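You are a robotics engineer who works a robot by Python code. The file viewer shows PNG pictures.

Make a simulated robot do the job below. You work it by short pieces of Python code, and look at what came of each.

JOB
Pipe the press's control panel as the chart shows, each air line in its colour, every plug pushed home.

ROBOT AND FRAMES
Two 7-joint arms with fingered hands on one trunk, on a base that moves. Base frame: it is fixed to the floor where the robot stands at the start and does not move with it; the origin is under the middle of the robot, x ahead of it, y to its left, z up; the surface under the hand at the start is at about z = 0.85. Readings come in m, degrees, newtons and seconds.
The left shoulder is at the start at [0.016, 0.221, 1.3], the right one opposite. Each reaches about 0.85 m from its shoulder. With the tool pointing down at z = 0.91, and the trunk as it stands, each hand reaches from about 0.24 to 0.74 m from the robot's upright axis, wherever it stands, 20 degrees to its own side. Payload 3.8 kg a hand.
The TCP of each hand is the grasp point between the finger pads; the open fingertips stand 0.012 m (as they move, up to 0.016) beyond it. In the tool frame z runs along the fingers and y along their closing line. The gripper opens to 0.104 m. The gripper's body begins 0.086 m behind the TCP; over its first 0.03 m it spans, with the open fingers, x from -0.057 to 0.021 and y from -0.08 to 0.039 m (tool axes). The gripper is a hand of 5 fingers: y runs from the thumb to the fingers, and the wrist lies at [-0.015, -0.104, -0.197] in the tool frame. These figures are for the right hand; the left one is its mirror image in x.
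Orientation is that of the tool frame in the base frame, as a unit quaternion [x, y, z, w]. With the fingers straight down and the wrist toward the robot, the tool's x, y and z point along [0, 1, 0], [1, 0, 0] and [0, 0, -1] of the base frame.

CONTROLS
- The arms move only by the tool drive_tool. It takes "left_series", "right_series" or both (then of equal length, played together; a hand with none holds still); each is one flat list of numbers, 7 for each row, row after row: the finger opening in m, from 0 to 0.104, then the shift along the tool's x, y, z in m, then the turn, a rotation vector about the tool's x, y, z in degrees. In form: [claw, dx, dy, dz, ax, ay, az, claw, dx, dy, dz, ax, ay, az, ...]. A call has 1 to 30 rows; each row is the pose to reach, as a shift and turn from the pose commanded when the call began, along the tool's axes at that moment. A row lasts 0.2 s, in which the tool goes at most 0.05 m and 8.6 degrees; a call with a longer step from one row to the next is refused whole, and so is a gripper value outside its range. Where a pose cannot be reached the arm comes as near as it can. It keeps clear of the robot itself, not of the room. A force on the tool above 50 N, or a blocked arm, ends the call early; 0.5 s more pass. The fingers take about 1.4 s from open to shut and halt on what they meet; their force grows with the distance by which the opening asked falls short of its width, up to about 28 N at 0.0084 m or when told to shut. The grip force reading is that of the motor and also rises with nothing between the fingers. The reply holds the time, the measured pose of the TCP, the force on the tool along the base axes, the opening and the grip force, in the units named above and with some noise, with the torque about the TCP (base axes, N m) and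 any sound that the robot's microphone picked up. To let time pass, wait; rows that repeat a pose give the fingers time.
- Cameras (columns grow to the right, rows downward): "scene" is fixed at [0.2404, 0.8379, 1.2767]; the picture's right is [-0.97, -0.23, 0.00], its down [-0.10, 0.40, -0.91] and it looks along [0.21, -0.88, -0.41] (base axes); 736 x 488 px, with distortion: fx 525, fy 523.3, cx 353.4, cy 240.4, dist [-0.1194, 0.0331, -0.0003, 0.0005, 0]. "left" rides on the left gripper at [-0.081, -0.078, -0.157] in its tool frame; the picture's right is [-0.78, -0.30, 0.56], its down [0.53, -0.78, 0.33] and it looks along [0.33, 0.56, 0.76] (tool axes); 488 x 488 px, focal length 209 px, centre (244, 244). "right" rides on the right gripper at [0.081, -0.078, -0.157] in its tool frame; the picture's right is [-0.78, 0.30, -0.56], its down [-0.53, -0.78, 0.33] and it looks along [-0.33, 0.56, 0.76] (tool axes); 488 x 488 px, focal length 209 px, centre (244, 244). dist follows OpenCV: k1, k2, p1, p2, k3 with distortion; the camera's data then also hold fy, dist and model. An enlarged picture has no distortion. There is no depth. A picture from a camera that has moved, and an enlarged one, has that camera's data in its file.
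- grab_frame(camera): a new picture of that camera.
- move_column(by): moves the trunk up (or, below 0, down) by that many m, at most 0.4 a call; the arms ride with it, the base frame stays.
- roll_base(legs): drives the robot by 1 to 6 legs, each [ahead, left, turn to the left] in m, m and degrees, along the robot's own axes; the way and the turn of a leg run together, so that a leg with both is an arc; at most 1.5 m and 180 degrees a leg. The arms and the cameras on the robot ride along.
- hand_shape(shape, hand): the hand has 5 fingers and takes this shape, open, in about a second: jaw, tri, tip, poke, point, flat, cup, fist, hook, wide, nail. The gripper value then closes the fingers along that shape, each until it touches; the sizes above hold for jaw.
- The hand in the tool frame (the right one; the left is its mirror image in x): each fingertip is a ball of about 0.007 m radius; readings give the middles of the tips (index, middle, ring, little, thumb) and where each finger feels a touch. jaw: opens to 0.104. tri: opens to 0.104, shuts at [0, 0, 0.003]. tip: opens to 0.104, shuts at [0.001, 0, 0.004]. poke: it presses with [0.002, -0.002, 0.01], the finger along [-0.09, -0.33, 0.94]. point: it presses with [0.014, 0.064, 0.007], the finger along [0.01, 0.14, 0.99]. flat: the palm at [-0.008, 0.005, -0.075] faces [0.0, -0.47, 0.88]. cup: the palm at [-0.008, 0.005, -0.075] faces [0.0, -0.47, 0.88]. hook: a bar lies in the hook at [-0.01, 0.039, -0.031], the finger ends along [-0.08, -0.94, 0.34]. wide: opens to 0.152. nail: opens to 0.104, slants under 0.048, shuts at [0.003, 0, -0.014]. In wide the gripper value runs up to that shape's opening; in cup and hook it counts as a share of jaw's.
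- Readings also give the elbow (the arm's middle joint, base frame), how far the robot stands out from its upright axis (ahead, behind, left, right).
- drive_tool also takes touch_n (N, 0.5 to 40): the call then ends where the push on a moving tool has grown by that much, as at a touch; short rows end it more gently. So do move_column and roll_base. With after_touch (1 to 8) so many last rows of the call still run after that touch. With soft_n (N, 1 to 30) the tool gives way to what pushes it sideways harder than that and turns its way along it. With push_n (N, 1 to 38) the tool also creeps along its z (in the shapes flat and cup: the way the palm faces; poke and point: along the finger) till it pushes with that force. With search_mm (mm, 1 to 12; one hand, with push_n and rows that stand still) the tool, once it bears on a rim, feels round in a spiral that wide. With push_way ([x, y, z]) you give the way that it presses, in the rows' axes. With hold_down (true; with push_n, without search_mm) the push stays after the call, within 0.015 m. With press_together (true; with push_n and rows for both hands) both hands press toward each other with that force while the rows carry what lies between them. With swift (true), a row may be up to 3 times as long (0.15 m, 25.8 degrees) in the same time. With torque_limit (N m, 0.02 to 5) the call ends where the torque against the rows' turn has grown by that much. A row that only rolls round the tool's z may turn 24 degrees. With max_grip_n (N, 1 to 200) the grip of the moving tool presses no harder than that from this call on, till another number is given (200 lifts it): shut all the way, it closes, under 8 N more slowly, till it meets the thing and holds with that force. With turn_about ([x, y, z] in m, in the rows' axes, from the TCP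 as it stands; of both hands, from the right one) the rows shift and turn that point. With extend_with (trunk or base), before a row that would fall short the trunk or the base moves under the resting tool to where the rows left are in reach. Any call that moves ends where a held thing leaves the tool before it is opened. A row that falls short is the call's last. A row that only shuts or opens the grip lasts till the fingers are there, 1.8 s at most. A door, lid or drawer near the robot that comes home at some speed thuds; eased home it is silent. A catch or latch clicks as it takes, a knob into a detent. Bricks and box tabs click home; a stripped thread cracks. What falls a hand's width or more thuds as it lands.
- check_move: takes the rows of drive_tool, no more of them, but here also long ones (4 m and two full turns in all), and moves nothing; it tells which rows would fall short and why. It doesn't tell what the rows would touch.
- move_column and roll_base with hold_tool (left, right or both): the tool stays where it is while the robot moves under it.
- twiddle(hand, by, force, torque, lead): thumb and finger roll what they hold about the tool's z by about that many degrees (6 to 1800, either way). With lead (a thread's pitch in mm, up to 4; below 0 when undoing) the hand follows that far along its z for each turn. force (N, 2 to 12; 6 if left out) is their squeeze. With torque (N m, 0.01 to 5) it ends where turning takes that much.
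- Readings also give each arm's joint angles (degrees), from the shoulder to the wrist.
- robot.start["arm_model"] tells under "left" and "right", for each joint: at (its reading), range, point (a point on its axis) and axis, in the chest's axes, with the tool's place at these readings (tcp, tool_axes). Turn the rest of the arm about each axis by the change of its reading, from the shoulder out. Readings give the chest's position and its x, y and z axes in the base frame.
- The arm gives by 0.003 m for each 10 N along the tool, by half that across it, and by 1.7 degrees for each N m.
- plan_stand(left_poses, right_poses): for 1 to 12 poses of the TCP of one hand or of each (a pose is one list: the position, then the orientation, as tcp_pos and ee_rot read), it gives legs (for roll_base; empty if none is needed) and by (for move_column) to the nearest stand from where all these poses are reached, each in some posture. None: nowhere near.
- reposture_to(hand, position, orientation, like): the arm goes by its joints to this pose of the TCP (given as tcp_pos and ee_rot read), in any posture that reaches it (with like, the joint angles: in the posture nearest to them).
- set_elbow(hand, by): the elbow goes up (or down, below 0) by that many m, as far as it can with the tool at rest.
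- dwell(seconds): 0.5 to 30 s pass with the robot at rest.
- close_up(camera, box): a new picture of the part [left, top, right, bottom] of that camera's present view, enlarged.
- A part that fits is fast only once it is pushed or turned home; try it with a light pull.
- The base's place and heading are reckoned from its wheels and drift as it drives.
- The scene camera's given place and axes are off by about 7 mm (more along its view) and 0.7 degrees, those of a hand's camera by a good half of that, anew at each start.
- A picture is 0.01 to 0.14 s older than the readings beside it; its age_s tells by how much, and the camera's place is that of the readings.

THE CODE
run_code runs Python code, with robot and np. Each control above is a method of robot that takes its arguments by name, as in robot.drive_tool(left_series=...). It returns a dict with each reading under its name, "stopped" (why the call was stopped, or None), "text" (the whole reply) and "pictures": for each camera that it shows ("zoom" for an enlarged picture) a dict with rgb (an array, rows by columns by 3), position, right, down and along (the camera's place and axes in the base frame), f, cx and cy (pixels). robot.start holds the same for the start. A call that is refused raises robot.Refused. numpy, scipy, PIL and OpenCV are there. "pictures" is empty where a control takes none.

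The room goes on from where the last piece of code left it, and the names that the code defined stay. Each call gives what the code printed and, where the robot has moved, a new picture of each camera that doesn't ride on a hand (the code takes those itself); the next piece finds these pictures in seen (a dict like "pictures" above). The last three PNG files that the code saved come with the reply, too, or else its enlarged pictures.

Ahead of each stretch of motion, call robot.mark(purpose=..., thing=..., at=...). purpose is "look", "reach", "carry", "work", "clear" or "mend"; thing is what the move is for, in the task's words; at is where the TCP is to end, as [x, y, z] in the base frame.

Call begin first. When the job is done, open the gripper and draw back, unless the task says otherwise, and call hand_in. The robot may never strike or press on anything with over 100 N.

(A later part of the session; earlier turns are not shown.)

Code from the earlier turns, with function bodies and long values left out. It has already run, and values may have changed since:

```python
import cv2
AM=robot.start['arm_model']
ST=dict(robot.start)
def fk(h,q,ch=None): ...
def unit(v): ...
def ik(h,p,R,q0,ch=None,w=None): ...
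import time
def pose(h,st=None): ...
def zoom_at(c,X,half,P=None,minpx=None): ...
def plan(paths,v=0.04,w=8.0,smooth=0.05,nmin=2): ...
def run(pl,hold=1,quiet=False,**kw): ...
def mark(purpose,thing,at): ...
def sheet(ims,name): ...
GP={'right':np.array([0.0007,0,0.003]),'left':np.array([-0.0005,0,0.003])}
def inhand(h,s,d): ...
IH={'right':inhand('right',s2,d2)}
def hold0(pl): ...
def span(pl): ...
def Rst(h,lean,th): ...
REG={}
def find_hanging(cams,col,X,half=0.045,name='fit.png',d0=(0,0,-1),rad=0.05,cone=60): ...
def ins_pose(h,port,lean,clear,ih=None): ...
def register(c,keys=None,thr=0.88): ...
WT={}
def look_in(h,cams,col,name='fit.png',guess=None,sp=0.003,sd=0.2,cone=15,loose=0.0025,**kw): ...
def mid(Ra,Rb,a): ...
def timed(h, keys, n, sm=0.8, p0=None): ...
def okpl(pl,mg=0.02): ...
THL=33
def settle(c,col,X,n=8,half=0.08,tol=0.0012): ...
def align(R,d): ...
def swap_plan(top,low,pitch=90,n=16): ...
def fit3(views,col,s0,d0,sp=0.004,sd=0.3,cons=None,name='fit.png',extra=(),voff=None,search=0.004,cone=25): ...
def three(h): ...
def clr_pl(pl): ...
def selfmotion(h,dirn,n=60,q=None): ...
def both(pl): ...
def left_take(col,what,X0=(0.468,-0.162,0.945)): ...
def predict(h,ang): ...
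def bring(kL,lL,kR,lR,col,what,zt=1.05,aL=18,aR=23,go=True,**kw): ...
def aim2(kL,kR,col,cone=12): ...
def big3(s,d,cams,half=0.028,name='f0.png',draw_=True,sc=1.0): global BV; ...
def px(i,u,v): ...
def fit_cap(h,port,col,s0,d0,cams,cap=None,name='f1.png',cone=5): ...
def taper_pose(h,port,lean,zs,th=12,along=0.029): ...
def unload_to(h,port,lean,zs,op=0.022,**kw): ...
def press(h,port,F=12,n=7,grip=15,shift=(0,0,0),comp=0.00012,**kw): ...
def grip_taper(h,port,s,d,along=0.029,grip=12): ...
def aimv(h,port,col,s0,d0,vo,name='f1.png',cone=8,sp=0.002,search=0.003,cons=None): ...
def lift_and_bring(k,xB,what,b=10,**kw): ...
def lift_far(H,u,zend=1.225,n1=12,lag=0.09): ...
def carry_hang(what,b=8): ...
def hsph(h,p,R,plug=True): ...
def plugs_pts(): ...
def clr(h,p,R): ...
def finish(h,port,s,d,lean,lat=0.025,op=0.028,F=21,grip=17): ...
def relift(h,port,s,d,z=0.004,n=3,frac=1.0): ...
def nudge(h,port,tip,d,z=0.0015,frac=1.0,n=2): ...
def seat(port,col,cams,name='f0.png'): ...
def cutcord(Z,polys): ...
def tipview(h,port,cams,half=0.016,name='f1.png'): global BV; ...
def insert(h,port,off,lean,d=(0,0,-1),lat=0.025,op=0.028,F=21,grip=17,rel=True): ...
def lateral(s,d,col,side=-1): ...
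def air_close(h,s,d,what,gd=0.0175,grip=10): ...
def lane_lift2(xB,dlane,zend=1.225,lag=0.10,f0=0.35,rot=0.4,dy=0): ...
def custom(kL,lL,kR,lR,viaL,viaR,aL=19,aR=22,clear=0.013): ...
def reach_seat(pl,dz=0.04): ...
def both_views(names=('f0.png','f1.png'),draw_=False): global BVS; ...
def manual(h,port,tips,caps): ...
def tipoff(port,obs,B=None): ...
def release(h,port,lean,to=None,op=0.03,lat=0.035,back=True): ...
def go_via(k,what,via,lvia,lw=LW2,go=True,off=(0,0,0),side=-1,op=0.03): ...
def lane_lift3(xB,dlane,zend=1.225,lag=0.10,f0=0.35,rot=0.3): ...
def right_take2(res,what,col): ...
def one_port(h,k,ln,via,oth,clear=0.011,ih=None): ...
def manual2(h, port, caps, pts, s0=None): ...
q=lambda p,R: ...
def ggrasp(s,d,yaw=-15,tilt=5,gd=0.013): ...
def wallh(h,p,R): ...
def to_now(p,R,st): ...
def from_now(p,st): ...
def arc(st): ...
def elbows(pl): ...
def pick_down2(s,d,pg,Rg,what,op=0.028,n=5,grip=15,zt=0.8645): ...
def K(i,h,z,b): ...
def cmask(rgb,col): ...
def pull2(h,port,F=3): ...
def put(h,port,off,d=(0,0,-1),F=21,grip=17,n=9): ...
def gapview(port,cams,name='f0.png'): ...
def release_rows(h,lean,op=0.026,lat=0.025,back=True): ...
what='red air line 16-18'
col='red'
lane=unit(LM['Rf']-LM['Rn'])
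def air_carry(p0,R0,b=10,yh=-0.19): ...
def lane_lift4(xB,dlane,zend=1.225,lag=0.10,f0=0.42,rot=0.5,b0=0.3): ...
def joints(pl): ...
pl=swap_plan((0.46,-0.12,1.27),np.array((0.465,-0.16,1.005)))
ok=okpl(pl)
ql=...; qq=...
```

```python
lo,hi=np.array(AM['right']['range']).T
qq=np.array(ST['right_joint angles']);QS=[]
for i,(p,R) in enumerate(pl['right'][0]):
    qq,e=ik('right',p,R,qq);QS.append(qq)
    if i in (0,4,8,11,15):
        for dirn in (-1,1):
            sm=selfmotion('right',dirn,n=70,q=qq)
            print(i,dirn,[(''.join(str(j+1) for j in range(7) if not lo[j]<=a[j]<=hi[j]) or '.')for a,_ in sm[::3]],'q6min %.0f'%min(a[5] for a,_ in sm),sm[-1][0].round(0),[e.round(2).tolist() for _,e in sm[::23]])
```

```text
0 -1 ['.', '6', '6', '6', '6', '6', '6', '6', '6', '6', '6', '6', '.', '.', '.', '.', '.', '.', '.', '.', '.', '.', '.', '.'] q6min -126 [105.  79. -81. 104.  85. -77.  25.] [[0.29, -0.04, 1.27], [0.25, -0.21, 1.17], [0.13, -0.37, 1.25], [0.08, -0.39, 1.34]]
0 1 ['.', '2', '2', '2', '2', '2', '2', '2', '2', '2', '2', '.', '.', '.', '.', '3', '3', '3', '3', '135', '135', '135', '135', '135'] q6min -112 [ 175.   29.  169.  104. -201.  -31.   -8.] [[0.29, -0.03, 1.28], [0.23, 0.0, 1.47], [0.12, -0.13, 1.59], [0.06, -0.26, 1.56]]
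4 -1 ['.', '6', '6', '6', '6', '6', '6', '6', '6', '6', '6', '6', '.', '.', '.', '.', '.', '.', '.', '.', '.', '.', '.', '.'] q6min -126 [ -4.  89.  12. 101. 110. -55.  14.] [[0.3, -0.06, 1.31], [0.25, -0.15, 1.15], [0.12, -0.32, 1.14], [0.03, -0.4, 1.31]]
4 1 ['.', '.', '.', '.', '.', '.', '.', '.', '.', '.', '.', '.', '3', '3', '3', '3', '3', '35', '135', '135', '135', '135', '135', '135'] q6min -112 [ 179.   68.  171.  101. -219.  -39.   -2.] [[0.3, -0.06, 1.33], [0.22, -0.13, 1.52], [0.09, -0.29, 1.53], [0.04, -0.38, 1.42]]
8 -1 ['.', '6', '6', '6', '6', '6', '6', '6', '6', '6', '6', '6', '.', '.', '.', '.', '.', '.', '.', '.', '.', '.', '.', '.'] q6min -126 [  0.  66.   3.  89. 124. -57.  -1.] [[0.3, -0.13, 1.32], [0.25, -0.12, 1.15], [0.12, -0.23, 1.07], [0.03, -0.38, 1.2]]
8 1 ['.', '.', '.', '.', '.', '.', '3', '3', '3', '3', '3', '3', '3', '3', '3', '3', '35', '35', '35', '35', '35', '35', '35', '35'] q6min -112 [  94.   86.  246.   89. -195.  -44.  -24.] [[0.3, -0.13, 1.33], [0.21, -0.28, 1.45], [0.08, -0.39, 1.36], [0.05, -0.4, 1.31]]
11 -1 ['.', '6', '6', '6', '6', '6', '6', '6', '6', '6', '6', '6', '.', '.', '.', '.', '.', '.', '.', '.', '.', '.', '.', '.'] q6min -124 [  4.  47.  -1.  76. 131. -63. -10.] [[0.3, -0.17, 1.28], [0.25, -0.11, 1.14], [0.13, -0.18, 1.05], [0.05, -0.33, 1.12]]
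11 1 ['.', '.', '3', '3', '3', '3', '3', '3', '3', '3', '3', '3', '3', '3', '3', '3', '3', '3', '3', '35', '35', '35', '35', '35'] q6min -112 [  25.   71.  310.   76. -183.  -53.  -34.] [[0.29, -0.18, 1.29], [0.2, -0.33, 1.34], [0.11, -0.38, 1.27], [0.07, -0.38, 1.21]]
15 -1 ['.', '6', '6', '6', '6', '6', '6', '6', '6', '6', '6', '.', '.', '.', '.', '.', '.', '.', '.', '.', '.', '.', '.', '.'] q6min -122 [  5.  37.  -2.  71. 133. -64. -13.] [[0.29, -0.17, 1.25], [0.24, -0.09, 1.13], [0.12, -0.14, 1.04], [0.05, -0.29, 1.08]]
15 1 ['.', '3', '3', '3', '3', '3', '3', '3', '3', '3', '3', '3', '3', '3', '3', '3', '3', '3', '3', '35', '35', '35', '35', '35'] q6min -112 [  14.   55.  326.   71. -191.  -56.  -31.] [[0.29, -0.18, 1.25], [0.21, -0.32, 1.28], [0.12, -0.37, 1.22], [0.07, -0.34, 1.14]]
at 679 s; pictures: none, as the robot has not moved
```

```python
low=np.array((0.465,-0.16,1.005))
def cont(q,p1,R1,n=8):
    p0,R0,_=fk('right',q);es=[]
    for a in np.linspace(0,1,n+1)[1:]: q,e=ik('right',p0+(p1-p0)*a,mid(R0,R1,a),q);es.append(round(e))
    return q,es
for lean,pitch in((-90,90),(-105,90),(-115,90),(-125,90),(-90,60),(-90,36),(-105,36),(-120,36)):
    R=Rst('right',lean,pitch);p=low-R@GP['right'];q1,es=cont(QS[9],p,R)
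    sm=selfmotion('right',-1,n=70,q=q1)
    print(lean,pitch,q1.round(0),max(es),fk('right',q1)[2][3].round(2),'q6min %.0f'%min(a[5] for a,_ in sm),''.join(str(sum(j+1 for j in range(7) if not lo[j]<=a[j]<=hi[j])) for a,_ in sm[::2]),[e.round(2).tolist() for _,e in sm[11::12]])
```

```text
-90 90 [  83.    7.  145.   71.  -47. -113.  -61.] 0 [ 0.29 -0.17  1.25] q6min -122 06666666666666660000000000000000000 [[0.28, -0.12, 1.19], [0.24, -0.09, 1.13], [0.18, -0.1, 1.08], [0.12, -0.14, 1.04], [0.07, -0.22, 1.05]]
-105 90 [  85.    1.  145.   87.  -32. -113.  -63.] 0 [ 0.3  -0.14  1.26] q6min -118 06666666666000000000000000000000000 [[0.28, -0.07, 1.2], [0.23, -0.04, 1.13], [0.16, -0.05, 1.07], [0.08, -0.1, 1.03], [0.01, -0.19, 1.03]]
-115 90 [  85.   -5.  145.   95.  -18. -113.  -61.] 0 [ 0.3  -0.11  1.26] q6min -115 00000000222222222220000000000000000 [[0.27, -0.04, 1.19], [0.21, -0.01, 1.12], [0.13, -0.02, 1.06], [0.04, -0.08, 1.02], [-0.02, -0.18, 1.03]]
-125 90 [  84.  -12.  145.  102.   -3. -111.  -58.] 0 [ 0.3  -0.07  1.26] q6min -111 00002222222222222222200000000000000 [[0.25, -0.0, 1.19], [0.18, 0.03, 1.12], [0.1, 0.01, 1.06], [0.01, -0.06, 1.03], [-0.05, -0.17, 1.03]]
-90 60 [  91.  -10.  128.   92.  -44. -104.  -72.] 0 [ 0.3  -0.09  1.29] q6min -116 00000006666600000000000000000000000 [[0.28, -0.04, 1.21], [0.23, -0.04, 1.13], [0.16, -0.08, 1.06], [0.09, -0.17, 1.04], [0.04, -0.27, 1.07]]
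-90 36 [103. -21. 129. 106. -50. -85. -85.] 0 [ 0.29 -0.03  1.35] q6min -107 02222222222222222000000000000000000 [[0.27, 0.01, 1.25], [0.23, 0.01, 1.16], [0.17, -0.03, 1.08], [0.1, -0.13, 1.04], [0.05, -0.25, 1.06]]
-105 36 [112. -21. 140. 115. -43. -73. -85.] 0 [ 0.28 -0.03  1.39] q6min -96 02222222222222222222200000000000000 [[0.26, 0.04, 1.29], [0.22, 0.05, 1.19], [0.17, 0.02, 1.1], [0.1, -0.06, 1.04], [0.03, -0.19, 1.03]]
-120 36 [116. -21. 145. 120. -34. -65. -84.] 15 [ 0.28 -0.03  1.41] q6min -86 22222222222222222222222200000000000 [[0.26, 0.05, 1.31], [0.22, 0.07, 1.21], [0.16, 0.05, 1.12], [0.09, -0.02, 1.05], [0.02, -0.15, 1.02]]
at 679 s; pictures: none, as the robot has not moved
```

```python
for low_,lean,pitch in(((0.465,-0.2,1.012),-90,55),((0.465,-0.2,1.012),-90,48),((0.465,-0.21,1.012),-90,42),((0.48,-0.2,1.012),-90,55),((0.465,-0.22,1.012),-95,50),((0.48,-0.215,1.01),-90,48)):
    R=Rst('right',lean,pitch);p=np.array(low_)-R@GP['right'];q1,es=cont(QS[5],p,R)
    sm=selfmotion('right',-1,n=70,q=q1)
    print(low_,lean,pitch,q1.round(0),max(es),fk('right',q1)[2][3].round(2),'q6min %.0f q2min %.0f'%(min(a[5] for a,_ in sm),min(a[1] for a,_ in sm)),[e.round(2).tolist() for _,e in sm[11::12]],sm[int(np.argmin([e[2] for _,e in sm]))][0].round(0))
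```

```text
(0.465, -0.2, 1.012) -90 55 [  82.  -12.  114.   90.  -35. -109.  -66.] 0 [ 0.3  -0.08  1.26] q6min -116 q2min -16 [[0.26, -0.06, 1.17], [0.21, -0.08, 1.1], [0.13, -0.14, 1.05], [0.07, -0.24, 1.06], [0.03, -0.33, 1.12]] [ 15.  10.  34.  90.  62. -93.  -5.]
(0.465, -0.2, 1.012) -90 48 [  83.  -16.  110.   95.  -35. -106.  -68.] 0 [ 0.3  -0.06  1.26] q6min -114 q2min -19 [[0.26, -0.05, 1.17], [0.2, -0.07, 1.09], [0.13, -0.14, 1.05], [0.06, -0.25, 1.06], [0.03, -0.34, 1.13]] [ 15.   9.  33.  95.  56. -94.  -5.]
(0.465, -0.21, 1.012) -90 42 [  82.  -18.  107.   97.  -36. -104.  -70.] 0 [ 0.29 -0.05  1.26] q6min -112 q2min -21 [[0.26, -0.04, 1.17], [0.2, -0.08, 1.09], [0.12, -0.15, 1.05], [0.06, -0.26, 1.06], [0.03, -0.35, 1.15]] [ 16.   9.  33.  97.  51. -94.  -7.]
(0.48, -0.2, 1.012) -90 55 [  82.  -11.  113.   87.  -35. -107.  -65.] 0 [ 0.3  -0.09  1.26] q6min -114 q2min -15 [[0.26, -0.07, 1.17], [0.21, -0.09, 1.1], [0.14, -0.15, 1.05], [0.08, -0.25, 1.06], [0.05, -0.33, 1.13]] [ 17.  12.  32.  87.  63. -91.  -4.]
(0.465, -0.22, 1.012) -95 50 [  83.  -13.  112.   95.  -34. -106.  -67.] 0 [ 0.3  -0.08  1.26] q6min -113 q2min -17 [[0.26, -0.06, 1.17], [0.2, -0.08, 1.09], [0.12, -0.15, 1.05], [0.05, -0.25, 1.06], [0.02, -0.34, 1.13]] [ 14.   9.  36.  95.  57. -91.  -3.]
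(0.48, -0.215, 1.01) -90 48 [  82.  -13.  110.   89.  -36. -105.  -67.] 0 [ 0.3  -0.08  1.26] q6min -112 q2min -16 [[0.26, -0.07, 1.17], [0.21, -0.09, 1.1], [0.14, -0.16, 1.05], [0.07, -0.26, 1.07], [0.05, -0.35, 1.14]] [ 18.  11.  33.  89.  56. -93.  -7.]
at 679 s; pictures: none, as the robot has not moved
```

```python
def swap_plan2(top,low,pitch=50,lean=-97,n=14):
    r0,l0=pose('right'),pose('left');RRf=Rst('right',lean,pitch);pf=np.array(low)-RRf@GP['right'];top=np.array(top);RL=Rst('left',85,25)
    c=(top+np.array(low))/2
    R_=timed('right',[(1,r0[0]+[0.002,-0.002,-0.008],r0[1],0),(n*0.45,np.array([c[0]-0.005,min(c[1]-0.12,r0[0][1]-0.02),1.145]),mid(r0[1],RRf,0.5),0),(n*0.75,pf+[0,-0.04,0.03],mid(r0[1],RRf,0.9),0),(n-1,pf+[0,-0.003,0.002],RRf,0),(n,pf,RRf,0)],n,sm=1.0)
    L_=timed('left',[(1,l0[0]+[0,0.004,0.01],l0[1],0),(n*0.45,np.array([c[0]-0.012,c[1]+0.085,1.095]),RL,0),(n*0.75,np.array([top[0],c[1]+0.075,top[2]-0.05]),RL,0),(n-1,top+[0,0.004,-0.003],RL,0),(n,top,RL,0)],n,sm=1.0)
    return hold0({'right':R_,'left':L_})
pl=swap_plan2((0.495,-0.13,1.27),(0.50,-0.205,1.012),n=15);print(span(pl));ok=okpl(pl);print(clr_pl(pl))
qq=np.array(ST['right_joint angles']);ql=np.array(ST['left_joint angles'])
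for (p,R),(pl_,Rl) in zip(pl['right'][0],pl['left'][0]):
    qq,e=ik('right',p,R,qq);ql,e2=ik('left',pl_,Rl,ql)
print(qq.round(0),fk('right',qq)[2][3].round(2),fk('left',ql)[2][5].round(2))
sm=selfmotion('right',-1,n=70,q=qq);print('q6min %.0f q2min %.0f'%(min(a[5] for a,_ in sm),min(a[1] for a,_ in sm)),[e.round(2).tolist() for _,e in sm[5::8]])
```

```text
[0.302 0.302 0.19 ]
gap (0.128, 1, 8, 10) steps {'right': (np.float64(0.024), np.float64(4.5)), 'left': (np.float64(0.029), np.float64(2.0))}
15 rows: every row is in reach
{'right': (0.142, 15, [0.47, -0.075, 0.937], 'plugs 0.151', 14), 'left': (0.06, 19, [0.47, -0.075, 0.937], 'plugs 0.073', 0)}
[  69.  -19.   95.   91.  -15. -105.  -50.] [ 0.28 -0.05  1.2 ] [ 0.4  -0.02  1.44]
q6min -106 q2min -19 [[0.25, -0.05, 1.16], [0.22, -0.07, 1.11], [0.17, -0.11, 1.07], [0.12, -0.16, 1.05], [0.08, -0.23, 1.06], [0.05, -0.3, 1.09], [0.05, -0.35, 1.15], [0.06, -0.38, 1.2], [0.07, -0.39, 1.24]]
at 679 s; pictures: scene
```

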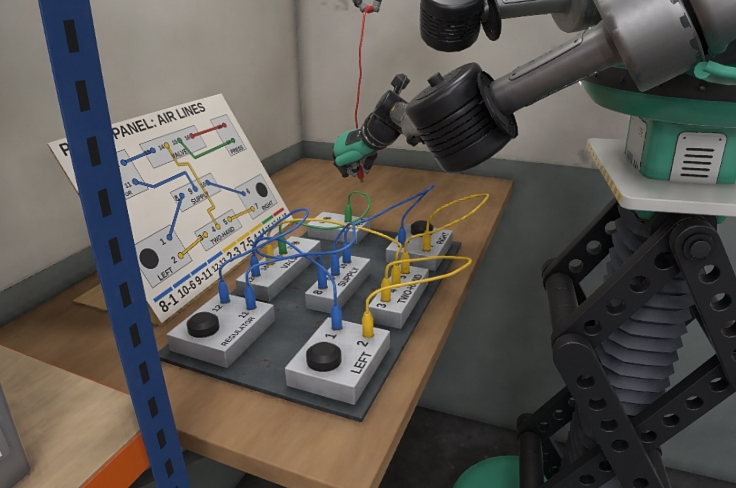

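```python
mark('carry',what+' (hang it from the left hand)',pl['right'][0][-1][0]);r=run(pl,hold=0)
if three('left'):
    p,R=pose('right');mark('clear',what+' (let the plug hang)',p)
    r=run({'right':([(p,R),(p+[0,-0.003,0.001],R),(p+[0,-0.005,0.002],R)],[0.032]*3)},hold=0)
```

```text
t 682.5 stopped: None
  left [0.4952, -0.1284, 1.2704] F [0.0, -0.3, -0.4] T [0.02, -0.02, -0.03] open 0.0054 10.2 q [96.1, -3.3, -73.5, 73.7, 60.0, -75.0, 82.0] elb [0.3075, 0.283, 1.3479]
  right [0.4986, -0.21, 1.0164] F [0.5, 0.4, 0.1] T [0.01, -0.01, 0.04] open 0.0046 17.0 q [38.1, -12.0, 59.1, 92.2, 22.7, -103.8, -22.0] elb [0.2005, -0.08, 1.0902]
  extra {'left_touch': [[-0.0051, 0.0045, -0.0013], [0.0064, 0.007, 0.0037], None, None, [0.0007, -0.0049, 0.002]], 'right_touch': [[0.0089, 0.0037, 0.0042], [-0.0091, 0.0028, 0.004], None, None, [-0.0009, -0.0086, 0.0055]], "left joints allow a turn about the tool's z of": [110.0, -40.0], "right joints allow a turn about the tool's z of": [150.0, -90.0]}
t 684.5 stopped: None
  left [0.4934, -0.1291, 1.2702] F [-0.1, 0.4, -0.6] T [0.0, 0.01, 0.01] open 0.0044 9.7 q [95.9, -3.2, -73.5, 74.0, 59.8, -75.0, 82.2] elb [0.3075, 0.283, 1.3479]
  right [0.4998, -0.214, 1.0183] F [-0.3, -0.7, 0.2] T [0.03, 0.01, -0.03] open 0.032 0.1 q [36.3, -9.9, 56.6, 91.6, 25.7, -103.1, -19.9] elb [0.1938, -0.0897, 1.0837]
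  extra {'left_touch': [[-0.0057, 0.0046, -0.0018], [0.0067, 0.0071, 0.0035], None, None, [0.0018, -0.0051, 0.0029]], "right joints allow a turn about the tool's z of": [150.0, -80.0]}
at 685 s; pictures: scene
```

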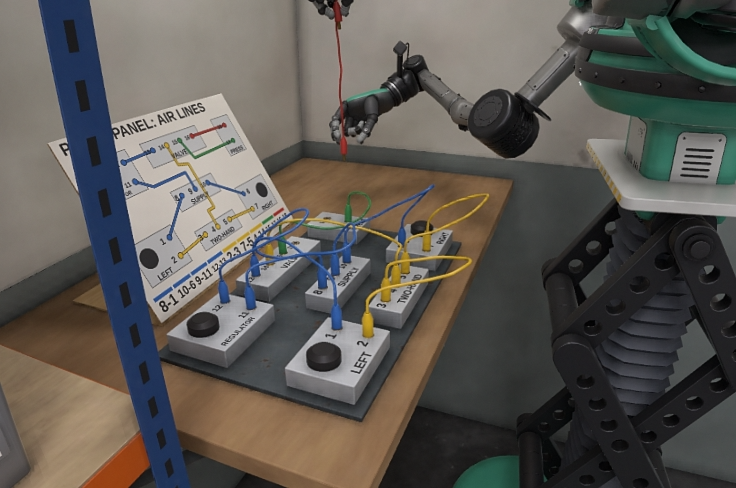

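```python
X=settle('right',col,np.array([0.495,-0.165,0.995]),half=0.06)
sA,dA=find_hanging(['right','scene','left'],col,X,cone=35,rad=0.035,name='f2.png');print(sA,dA)
R=align(Rst('right',-90,THL),dA);pg=sA-dA*0.017-R@(GP['right']+[0,-0.001,0]);r0=pose('right')
pl=both(plan({'right':[(0.55,pg+[0,-0.025,0.008],mid(r0[1],R,0.85),0.032),(1,pg,R,0.03)]},v=0.014,w=6,smooth=0.08))
print(okpl(pl),clr_pl({'right':pl['right']}),[p.round(3).tolist() for p,_ in pl['right'][0]])
```

```text
settle [[507.0, -172.0, 1002.0], [507.0, -172.0, 1002.0]]
plug [ 0.5058 -0.1707  0.9889] [-0.026  0.131 -0.991] [('rb', 30), ('rp', 3), ('sb', 61), ('sp', 15), ('lb', 26), ('lp', 0)] offs [-0.   0.  -0.7  0.5  2.2 -1.3]
[ 0.5058 -0.1707  0.9889] [-0.026   0.1307 -0.9911]
gap (0.093, 4, 10, 8) steps {'right': (np.float64(0.014), np.float64(5.4)), 'left': (np.float64(0.0), np.float64(0.0))}
5 rows: every row is in reach
True {'right': (0.115, 15, [0.47, -0.075, 0.937], 'plugs 0.125', 4)} [[0.502, -0.21, 1.018], [0.506, -0.203, 1.018], [0.507, -0.19, 1.014], [0.507, -0.18, 1.011], [0.507, -0.175, 1.009]]
at 686 s; pictures: scene, f2.png
```

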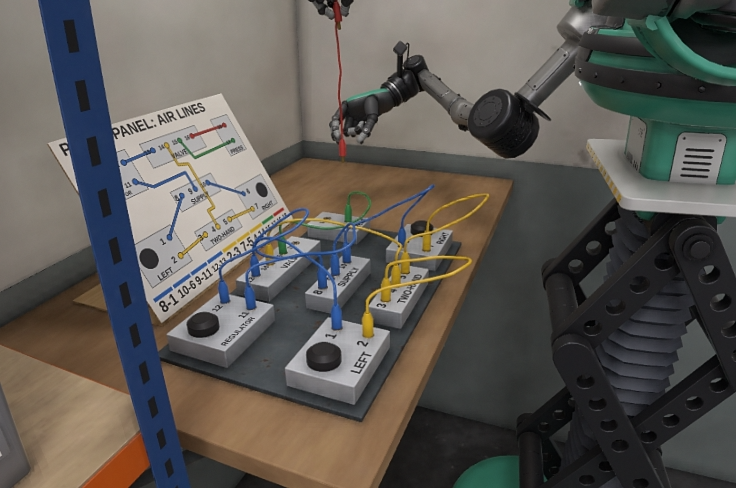

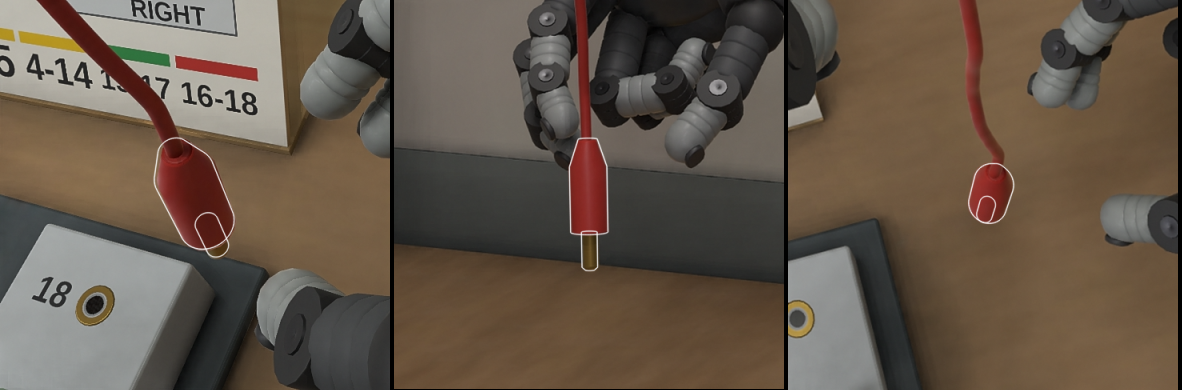

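```python
mark('reach',what+', hanging plug',pg);r=run(pl,hold=0,quiet=True);print(r['stopped'],r['right_joint angles'],r['right_elbow'])
V=[(zoom_at(c,sA-dA*0.008,0.035),c) for c in('right','scene','left')]
s2,d2=fit3(V,col,sA,dA,sp=0.004,sd=0.08,name='f2.png',voff={'right':0,'scene':0.002,'left':0.002},search=0.005,cone=8)
print(((s2-sA)*1e3).round(1));inhand('right',s2-d2*0.017,d2)
ims=[]
for Z,c in V:
    m=cmask(Z['rgb'],col);im=Z['rgb'].copy();im[m>0.5]=[255,0,255]
    ims.append(im[:,:488] if im.shape[1]<520 else im[:,124:612])
sheet(ims,'f0.png')
```

```text
None [27.4, -4.2, 37.8, 92.3, 31.8, -97.7, -13.8] [0.1636, -0.1088, 1.0618]
plug [ 0.5065 -0.1657  0.9865] [-0.028  0.144 -0.989] [('rb', 19), ('sb', 74), ('sp', 17), ('lb', 23), ('lp', 0)] offs [-0.  -0.  -0.6  0.5  1.6 -0.9]
[ 0.7  5.  -2.4]
in hand right [ 0.0024 -0.0012  0.0091] [-0.538 -0.007  0.843] angle -32.6
at 687 s; pictures: scene, f2.png, f0.png
```

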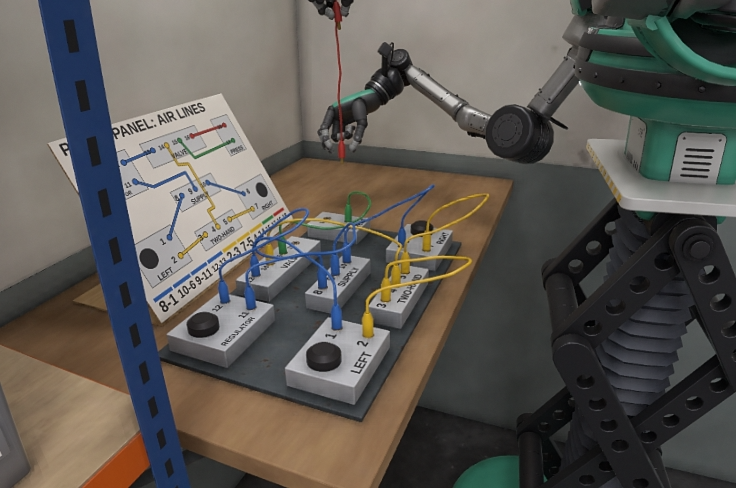

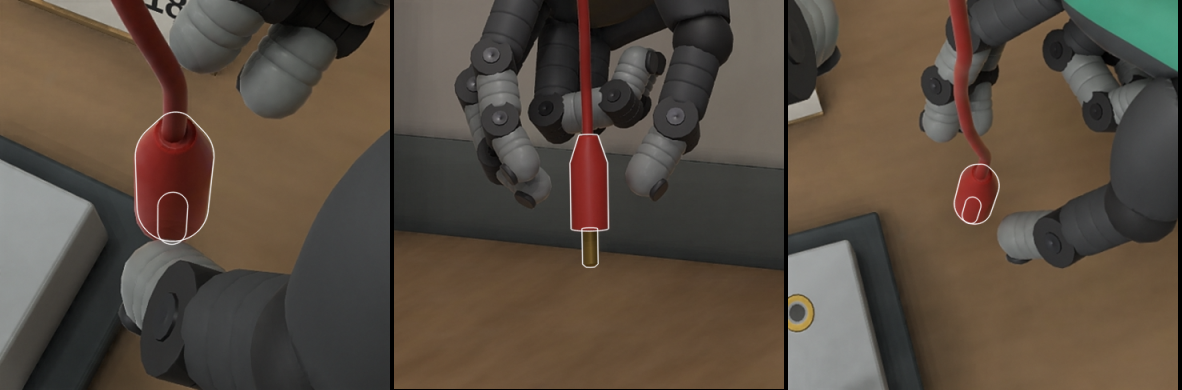

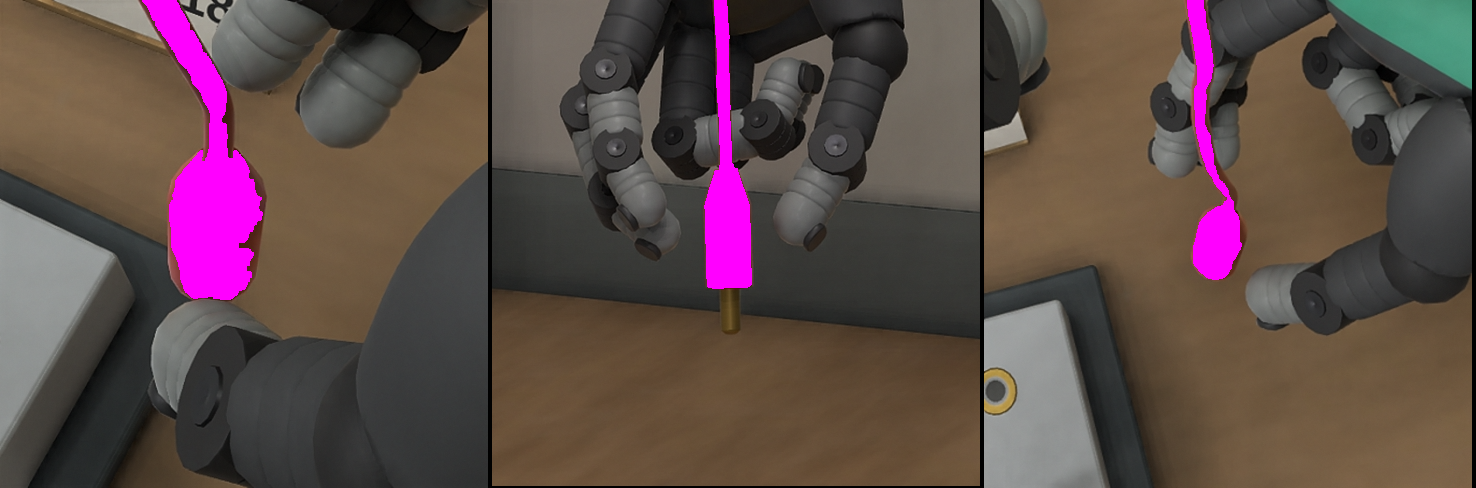

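```python
time.sleep(0.6)
V=[(zoom_at(c,s2-d2*0.008,0.035),c) for c in('right','scene','left')]
s3,d3=fit3(V,col,s2,d2,sp=0.004,sd=0.08,name='f2.png',voff={'right':0,'scene':0.002,'left':0.002},search=0.005,cone=8)
print(((s3-s2)*1e3).round(1),ST.get('left_touch'),ST['left_opening'])
look_in('left',['left'],col,cone=20,name='f1.png')
```

```text
plug [ 0.5066 -0.1655  0.9859] [-0.032  0.151 -0.988] [('rb', 19), ('sb', 70), ('sp', 15), ('lb', 22)] offs [-0.  -0.  -0.5 -0.1  1.8 -1.2]
[ 0.1  0.2 -0.6] [[-0.0044, 0.0044, -0.001], [0.0072, 0.0069, 0.0046], None, None, [0.0013, -0.0048, 0.0027]] 0.0054
plug [ 0.4915 -0.1297  1.2492] [-0.245 -0.072 -0.967] [('lb', 20)] offs [ 0. -0.]
  in hand left [ 0.0079 -0.0021  0.0194] [ 0.326 -0.243  0.913] angle 19.7 touch along/radial [(np.float64(-24.3), np.float64(4.7)), (np.float64(-16.0), np.float64(6.9)), (np.float64(-16.8), np.float64(7.0))]
at 687 s; pictures: f2.png, f1.png
```

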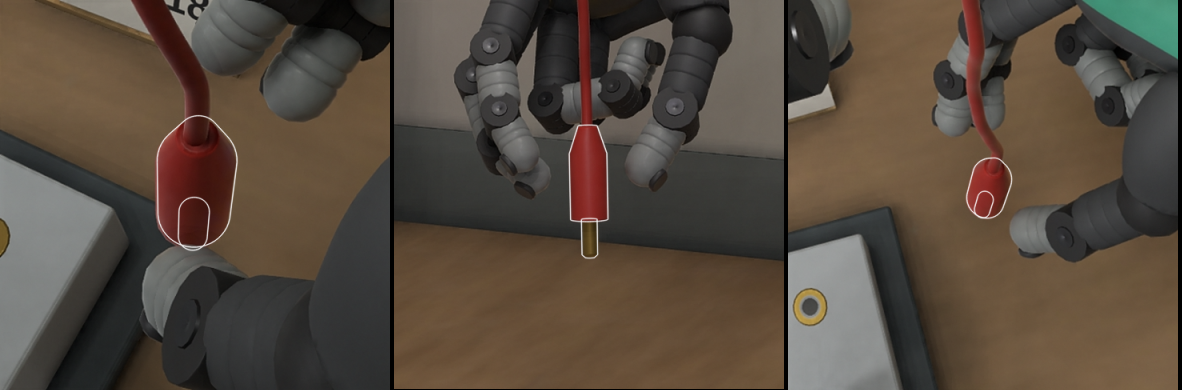

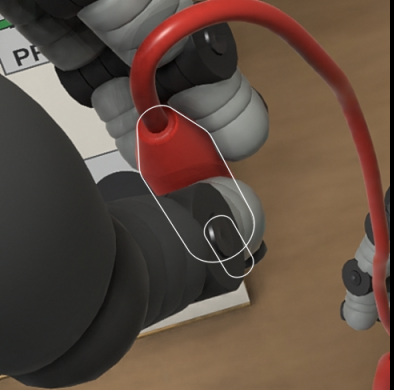

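```python
air_close('right',s3,d3,what+', hanging plug',gd=0.017);print(three('right'))
look_in('right',['right','scene','left'],col,cone=20,name='f0.png');look_in('left',['left','right'],col,cone=25,name='f1.png')
```

```text
correct mm [-0.1  5.3 -2.2]
t 689.8 stopped: None
  left [0.4936, -0.1288, 1.2702] F [-0.6, 0.6, 0.7] T [0.02, -0.02, -0.01] open 0.0049 10.0 q [95.9, -3.2, -73.5, 74.0, 59.8, -75.0, 82.2] elb [0.3112, 0.2777, 1.3477]
  right [0.506, -0.1707, 1.007] F [-0.3, -0.5, 0.7] T [0.02, -0.03, -0.02] open 0.0075 10.5 q [25.2, -2.7, 35.0, 93.1, 34.5, -96.1, -11.6] elb [0.1552, -0.1183, 1.0573]
  extra {'left_mean force': [-0.19, 0.22, -0.14], 'left_touch': [[-0.0047, 0.0057, -0.001], [0.008, 0.0068, 0.0035], None, None, [0.0024, -0.0045, 0.0029]], 'right_mean force': [0.01, -0.08, 0.2], 'right_touch': [[0.0069, 0.0069, 0.0036], [-0.0056, 0.0011, 0.0102], None, None, [0.0011, -0.0076, 0.0042]], "right joints allow a turn about the tool's z of": [150.0, -90.0]}
True
plug [ 0.5018 -0.1604  0.9834] [-0.139  0.175 -0.975] [('rb', 21), ('sb', 66), ('sp', 17), ('lb', 27)] offs [-0.   0.  -2.4 -1.   0.6 -3. ]
  in hand right [-0.0076 -0.0037  0.0247] [-0.506 -0.117  0.855] angle -30.6 touch along/radial [(np.float64(-26.6), np.float64(7.7)), (np.float64(-14.0), np.float64(6.4)), (np.float64(-21.5), np.float64(7.1))]
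plug [ 0.4899 -0.1286  1.249 ] [-0.356 -0.036 -0.934] [('lb', 22)] offs [ 0. -0.]
  in hand left [ 0.0089 -0.0039  0.0192] [ 0.335 -0.357  0.872] angle 21.0 touch along/radial [(np.float64(-25.6), np.float64(5.5)), (np.float64(-17.8), np.float64(6.7)), (np.float64(-16.2), np.float64(6.9))]
at 690 s; pictures: scene, f0.png, f1.png
```

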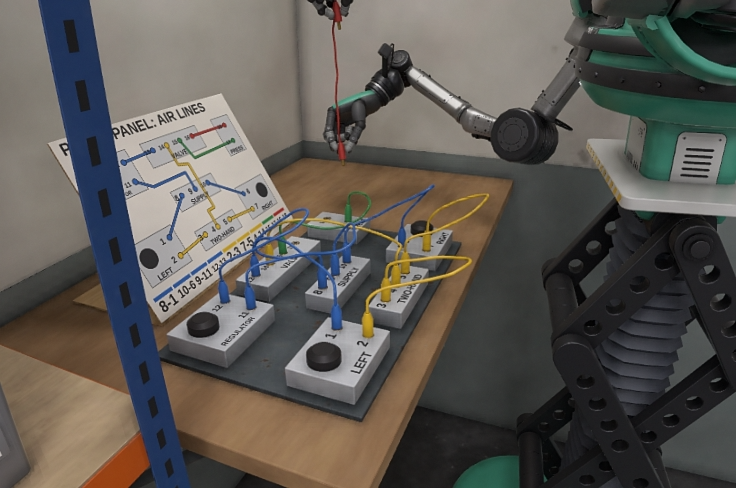

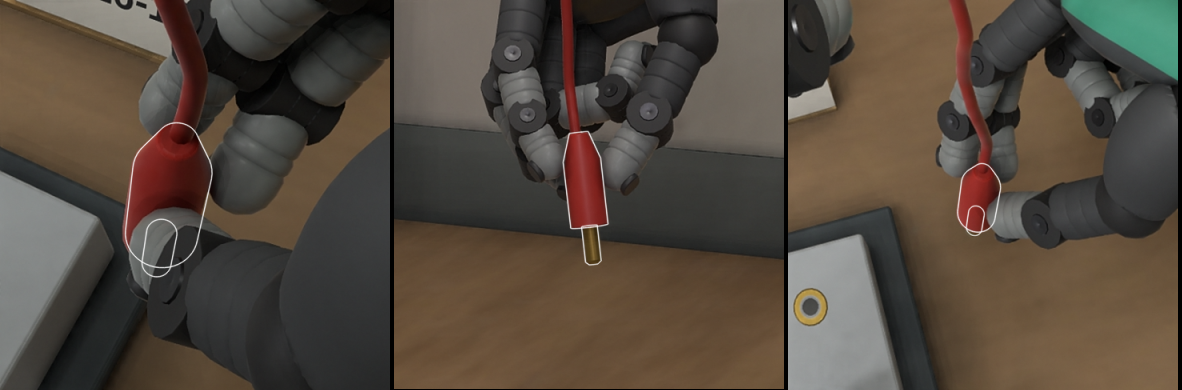

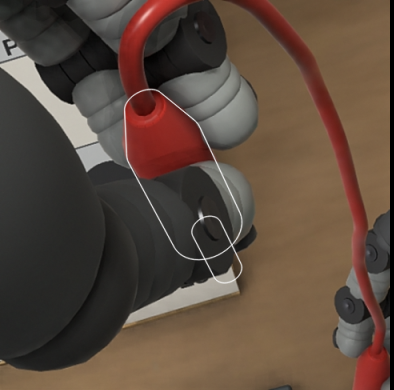

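```python
p,R=pose('right');dv=np.array([-0.0005,0.003,-0.001])
mark('mend',what+', hanging plug',p+dv);r=run({'right':([(p,R),(p+dv*0.6,R),(p+dv,R)],[0.026]*3)},hold=0,quiet=True);print(r['right_tcp_pos'],r.get('left_touch'))
X=settle('right',col,s3-d3*0.015,half=0.04,n=3)
register('right');register('left')
V=[(zoom_at(c,s3-d3*0.008,0.035),c) for c in('right','scene','left')]
_cm1=cmask
def cmask(rgb,col):
    if col!='red': return _cm1(rgb,col)
    im=cv2.GaussianBlur(np.asarray(rgb).astype(np.uint8),(0,0),0.8);hsv=cv2.cvtColor(im,cv2.COLOR_RGB2HSV);H,S,V=[hsv[...,i].astype(int) for i in range(3)]
    m=(((H<9)|(H>168))&(S>105)&(V>25)).astype(np.uint8)
    m=cv2.morphologyEx(m,cv2.MORPH_CLOSE,np.ones((3,3)));return cv2.morphologyEx(m,cv2.MORPH_OPEN,np.ones((3,3)))
REG.clear();WT.clear()
s4,d4=fit3(V,col,s3,d3,sp=0.004,sd=0.08,name='f2.png',voff={'right':0,'scene':0.0015,'left':0.002},search=0.005,cone=8)
print(((s4-s3)*1e3).round(1));inhand('right',s4-d4*0.017,d4)
ims=[]
for Z,c in V:
    m=cmask(Z['rgb'],col);im=Z['rgb'].copy();im[m>0.5]=[255,0,255]
    ims.append(im[:,:488] if im.shape[1]<520 else im[:,124:612])
sheet(ims,'f0.png')
```

```text
[0.5078, -0.1684, 1.0051] [[-0.0046, 0.0052, -0.0003], [0.0077, 0.007, 0.0035], None, None, [0.003, -0.0051, 0.0019]]
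settle [[506.0, -162.0, 1001.0], [506.0, -162.0, 1001.0]]
right ports [16, 18] max err mm 0.05 tcp true-read mm [ 1.4 -1.   0.4]
left ports [16, 18] max err mm 0.04 tcp true-read mm [-0.2  0.8  0.5]
plug [ 0.5061 -0.1597  0.983 ] [-0.067  0.147 -0.987] [('rb', 41), ('sb', 83), ('sp', 17), ('lb', 41)] offs [-0.   0.  -1.3 -0.7  1.2 -2. ]
[-0.5  5.8 -2.9]
in hand right [ 0.0012 -0.0005  0.0081] [-0.535 -0.045  0.844] angle -32.4
at 692 s; pictures: scene, f2.png, f0.png
```

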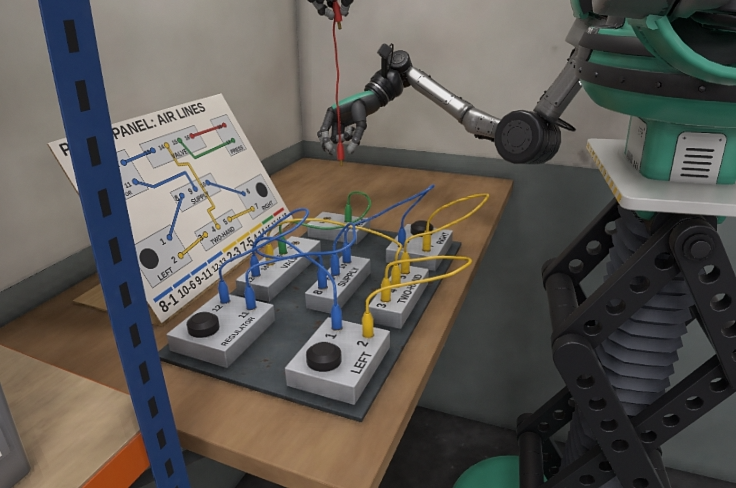

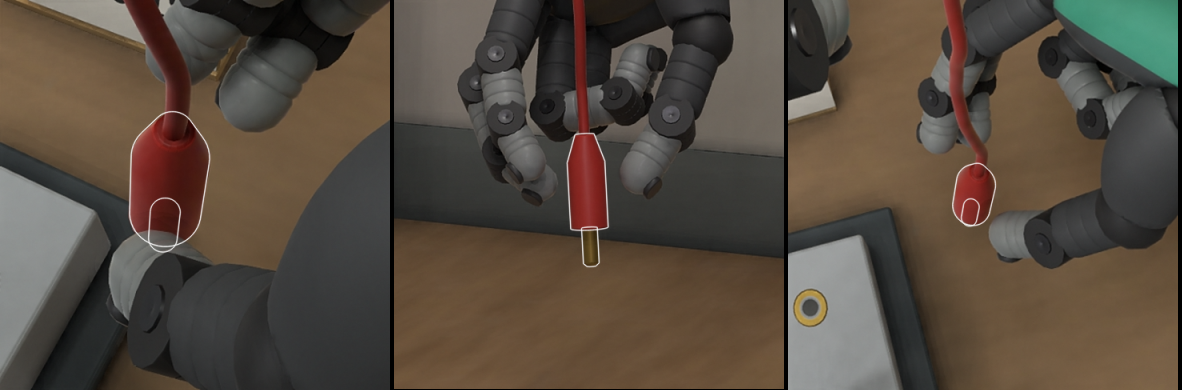

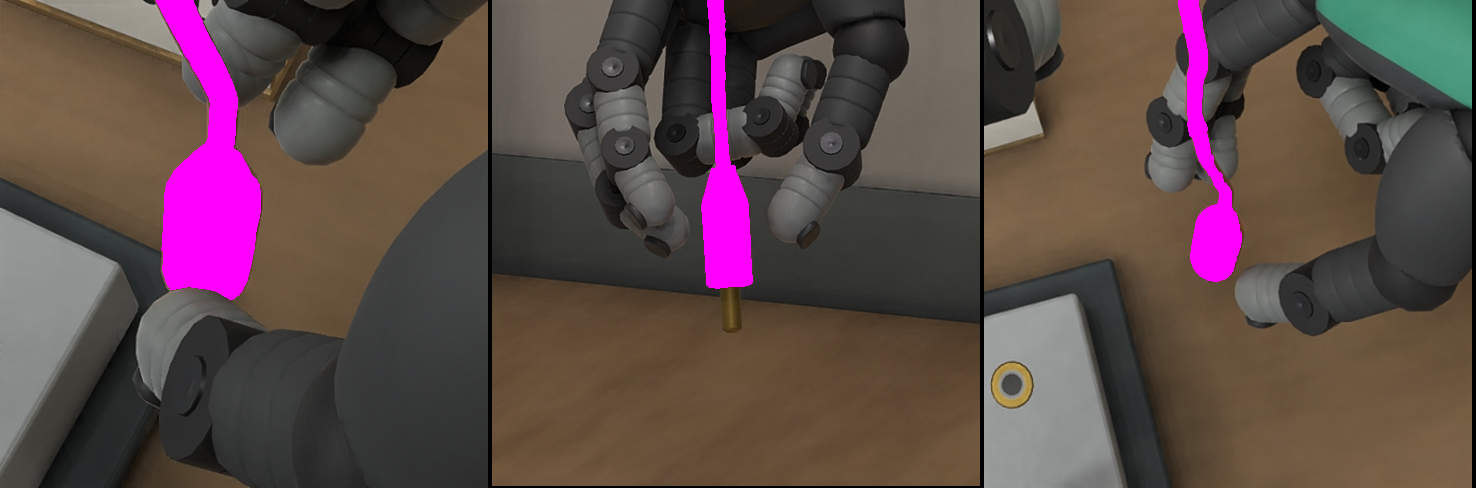

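```python
air_close('right',s4+[0,0.0018,0],d4,what+', hanging plug',gd=0.0175);print(three('right'))
look_in('right',['right','scene','left'],col,cone=20,name='f0.png')
IH['left']=(np.array([0.0084,0.0007,0.0176]),unit([0.343,-0.136,0.929]))
look_in('left',['left','scene'],col,cone=15,name='f1.png')
```

```text
correct mm [ 0.5  5.4 -1.1]
t 693.9 stopped: None
  left [0.4936, -0.1288, 1.2702] F [0.0, 1.0, -1.4] T [0.05, 0.02, -0.02] open 0.0058 10.1 q [95.9, -3.2, -73.5, 74.0, 59.8, -75.0, 82.2] elb [0.305, 0.2792, 1.3488]
  right [0.5082, -0.1618, 1.0042] F [-0.2, -0.4, 0.6] T [0.02, 0.01, 0.0] open 0.0064 7.0 q [21.9, 0.8, 29.7, 93.7, 39.2, -92.5, -7.4] elb [0.1427, -0.1333, 1.0504]
  extra {'left_mean force': [-0.21, 0.17, -0.61], 'left_touch': [None, [0.008, 0.007, 0.0036], None, None, [0.0023, -0.0053, 0.0026]], 'right_mean force': [0.12, -0.11, 0.16], 'right_touch': [[0.0039, 0.0038, -0.001], [-0.0066, 0.0057, 0.0047], None, None, [-0.0008, -0.0056, 0.0028]], "right joints allow a turn about the tool's z of": [150.0, -90.0]}
True
plug [ 0.5076 -0.1588  0.9867] [-0.115  0.293 -0.949] [('rb', 26), ('sb', 44), ('sp', 20), ('lb', 22)] offs [ 0.  -0.  -1.5  3.2  0.2 -0.3]
  in hand right [-0.0092 -0.0002  0.0152] [-0.401 -0.095  0.911] angle -23.7 touch along/radial [(np.float64(-20.4), np.float64(5.9)), (np.float64(-11.2), np.float64(5.2)), (np.float64(-14.2), np.float64(7.3))]
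plug [ 0.4946 -0.1285  1.2508] [-0.138 -0.044 -0.99 ] [('lb', 19), ('sb', 56), ('sp', 16)] offs [-0.  -0.  -2.5  1.7]
  in hand left [0.0086 0.0009 0.0174] [ 0.369 -0.139  0.919] angle 21.9 touch along/radial [(np.float64(-13.8), np.float64(6.3)), (np.float64(-15.1), np.float64(8.3))]
at 694 s; pictures: scene, f0.png, f1.png
```

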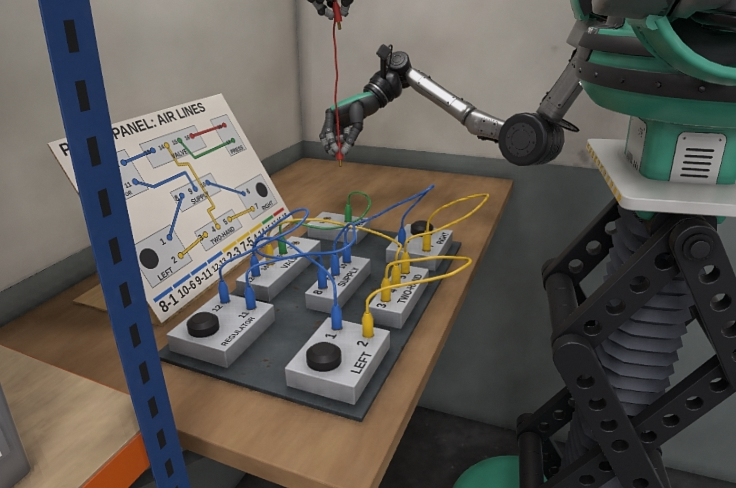

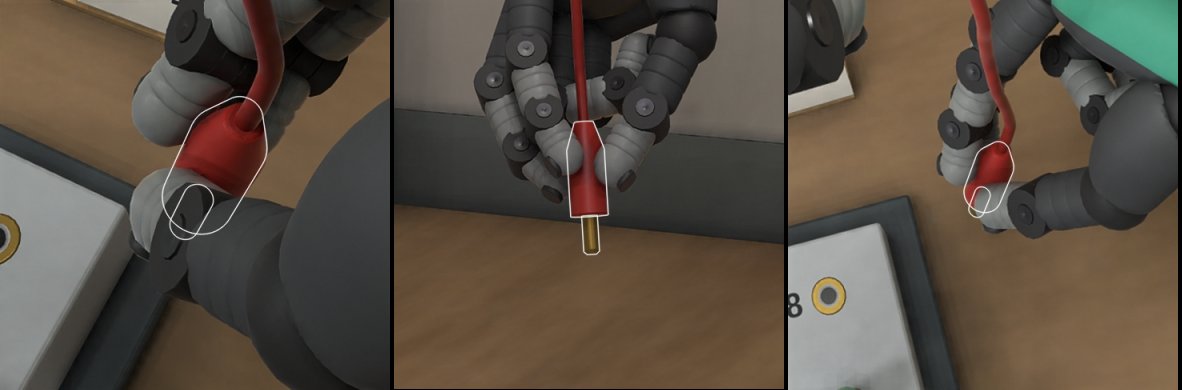

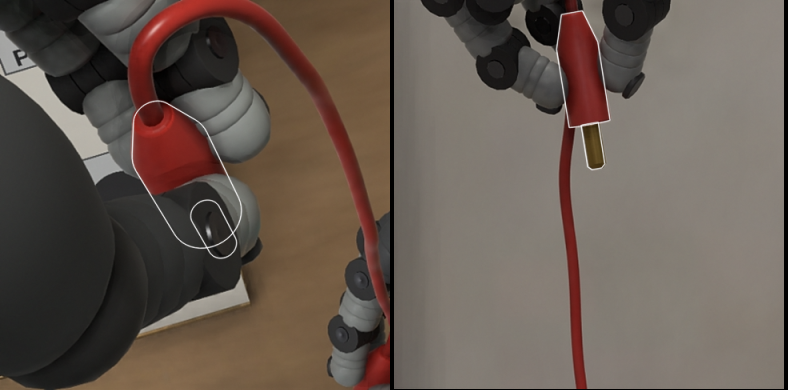

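```python
keepIH=dict(IH)
def custom2(kL,lL,kR,lR,viaL,viaR,clear=0.013):
    out={}
    for h,k,ln,via in(('left',kL,lL,viaL),('right',kR,lR,viaR)):
        p,R=ins_pose(h,k,ln,clear);p=p-BIAS2[h];q0=pose(h)
        out[h]=[(t,np.array(x,float) if ab else p+x,mid(q0[1],R,fr),0) for t,x,fr,ab in via]+[(1,p,R,0)]
    pl=hold0(plan(out,v=0.033,w=7,smooth=0.05));print('span',span(pl))
    for h in pl: print(h,[clr(h,*q)[0] for q in pl[h][0]],clr(h,*pl[h][0][-1]))
    return pl
BIAS2={'left':np.array([0.0012,0.0015,0]),'right':np.array([0.0012,-0.001,0])}
IH['left']=(np.array([0.0075,0.0009,0.018]),unit([0.33,-0.11,0.93]));IH['right']=(np.array([-0.008,0,0.0165]),unit([-0.385,-0.08,0.92]))
pl=custom2(16,56,18,-72,[(0.45,(0.525,-0.005,1.15),0.7,True),(0.8,np.array([0.006,-0.01,0.06]),1.0,False)],[(0.45,(0.514,-0.135,1.0),0.6,True),(0.8,np.array([0,-0.006,0.03]),1.0,False)])
print(okpl(pl),reach_seat(pl,0.03))
```

```text
span [0.26  0.26  0.123]
left [0.283, 0.261, 0.238, 0.218, 0.201, 0.184, 0.157, 0.131, 0.101, 0.072, 0.047, 0.029, 0.011, 0.002] (0.002, 16, [0.522, 0.068, 0.935], 'plugs 0.031')
right [0.088, 0.085, 0.082, 0.079, 0.076, 0.072, 0.065, 0.057, 0.049, 0.042, 0.034, 0.026, 0.022, 0.019] (0.019, 16, [0.473, -0.076, 0.932], 'plugs 0.022')
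gap (0.089, 0, 10, 8) steps {'left': (np.float64(0.032), np.float64(3.8)), 'right': (np.float64(0.014), np.float64(2.8))}
14 rows: every row is in reach
9 rows: every row is in reach
True True
at 694 s; pictures: scene
```

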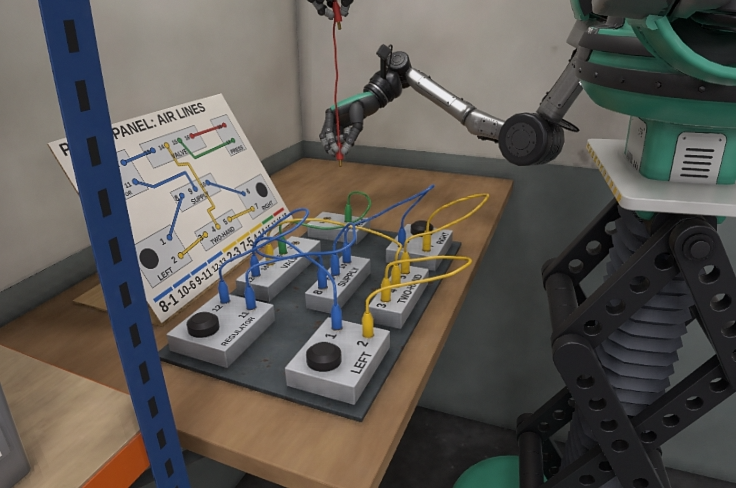

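```python
mark('carry',what,pl['left'][0][-1][0]);r=run(pl,hold=2)
if not r['stopped']: (sL,dL),(sR,dR)=aim2(16,18,col,15)
```

```text
t 697.2 stopped: None
  left [0.5384, 0.0392, 0.9279] F [-0.5, 0.3, -0.5] T [0.0, -0.02, 0.01] open 0.0054 9.8 q [63.6, 23.8, -86.6, 74.7, 69.4, -29.1, 24.9] elb [0.2736, 0.4177, 1.1865]
  right [0.5138, -0.0817, 0.9294] F [0.7, -0.2, -0.4] T [0.01, 0.02, -0.01] open 0.0058 10.5 q [14.5, 14.1, 0.8, 90.5, 46.8, -71.0, -14.5] elb [0.1059, -0.1858, 1.0445]
  extra {'left_mean force': [-0.14, -0.28, -0.04], 'left_touch': [[-0.0038, 0.0033, -0.0018], [0.0077, 0.0073, 0.004], None, None, [0.0024, -0.0057, 0.0023]], 'right_mean force': [0.29, -0.05, 0.0], 'right_touch': [[0.003, 0.0037, -0.0019], [-0.0067, 0.0068, 0.0041], None, None, [-0.0017, -0.006, 0.0028]], "left joints allow a turn about the tool's z of": [0.0, -110.0], "right joints allow a turn about the tool's z of": [160.0, -90.0]}
left no ports
right no ports
plug [0.5415 0.0395 0.9086] [ 0.023 -0.039 -0.999] [('lb', 13), ('lp', 0), ('rb', 29), ('rp', 4), ('sb', 32), ('sp', 10)] offs [ 0.  -0.  -1.1 -2.9 -2.6 -0.1]
  in hand left [0.0084 0.0002 0.0176] [ 0.315 -0.07   0.946] angle 18.4 touch along/radial [(np.float64(-22.5), np.float64(5.6)), (np.float64(-13.6), np.float64(7.1)), (np.float64(-16.0), np.float64(7.1))]
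  tip-port mm [ 0.9 -1.4  9.8] tilt 2.6
plug [ 0.5157 -0.0829  0.9113] [-0.036  0.005 -0.999] [('rb', 19), ('rp', 0), ('lb', 30), ('lp', 0), ('sb', 42), ('sp', 15)] offs [-0.  -0.   1.1  1.2 -2.   2.6]
  in hand right [-0.0086  0.0001  0.0161] [-0.368 -0.108  0.924] angle -21.7 touch along/radial [(np.float64(-21.2), np.float64(4.4)), (np.float64(-12.5), np.float64(6.0)), (np.float64(-14.1), np.float64(7.8))]
  tip-port mm [-2.8  0.6 12.5] tilt 2.1
at 697 s; pictures: scene, f0.png, f1.png
```

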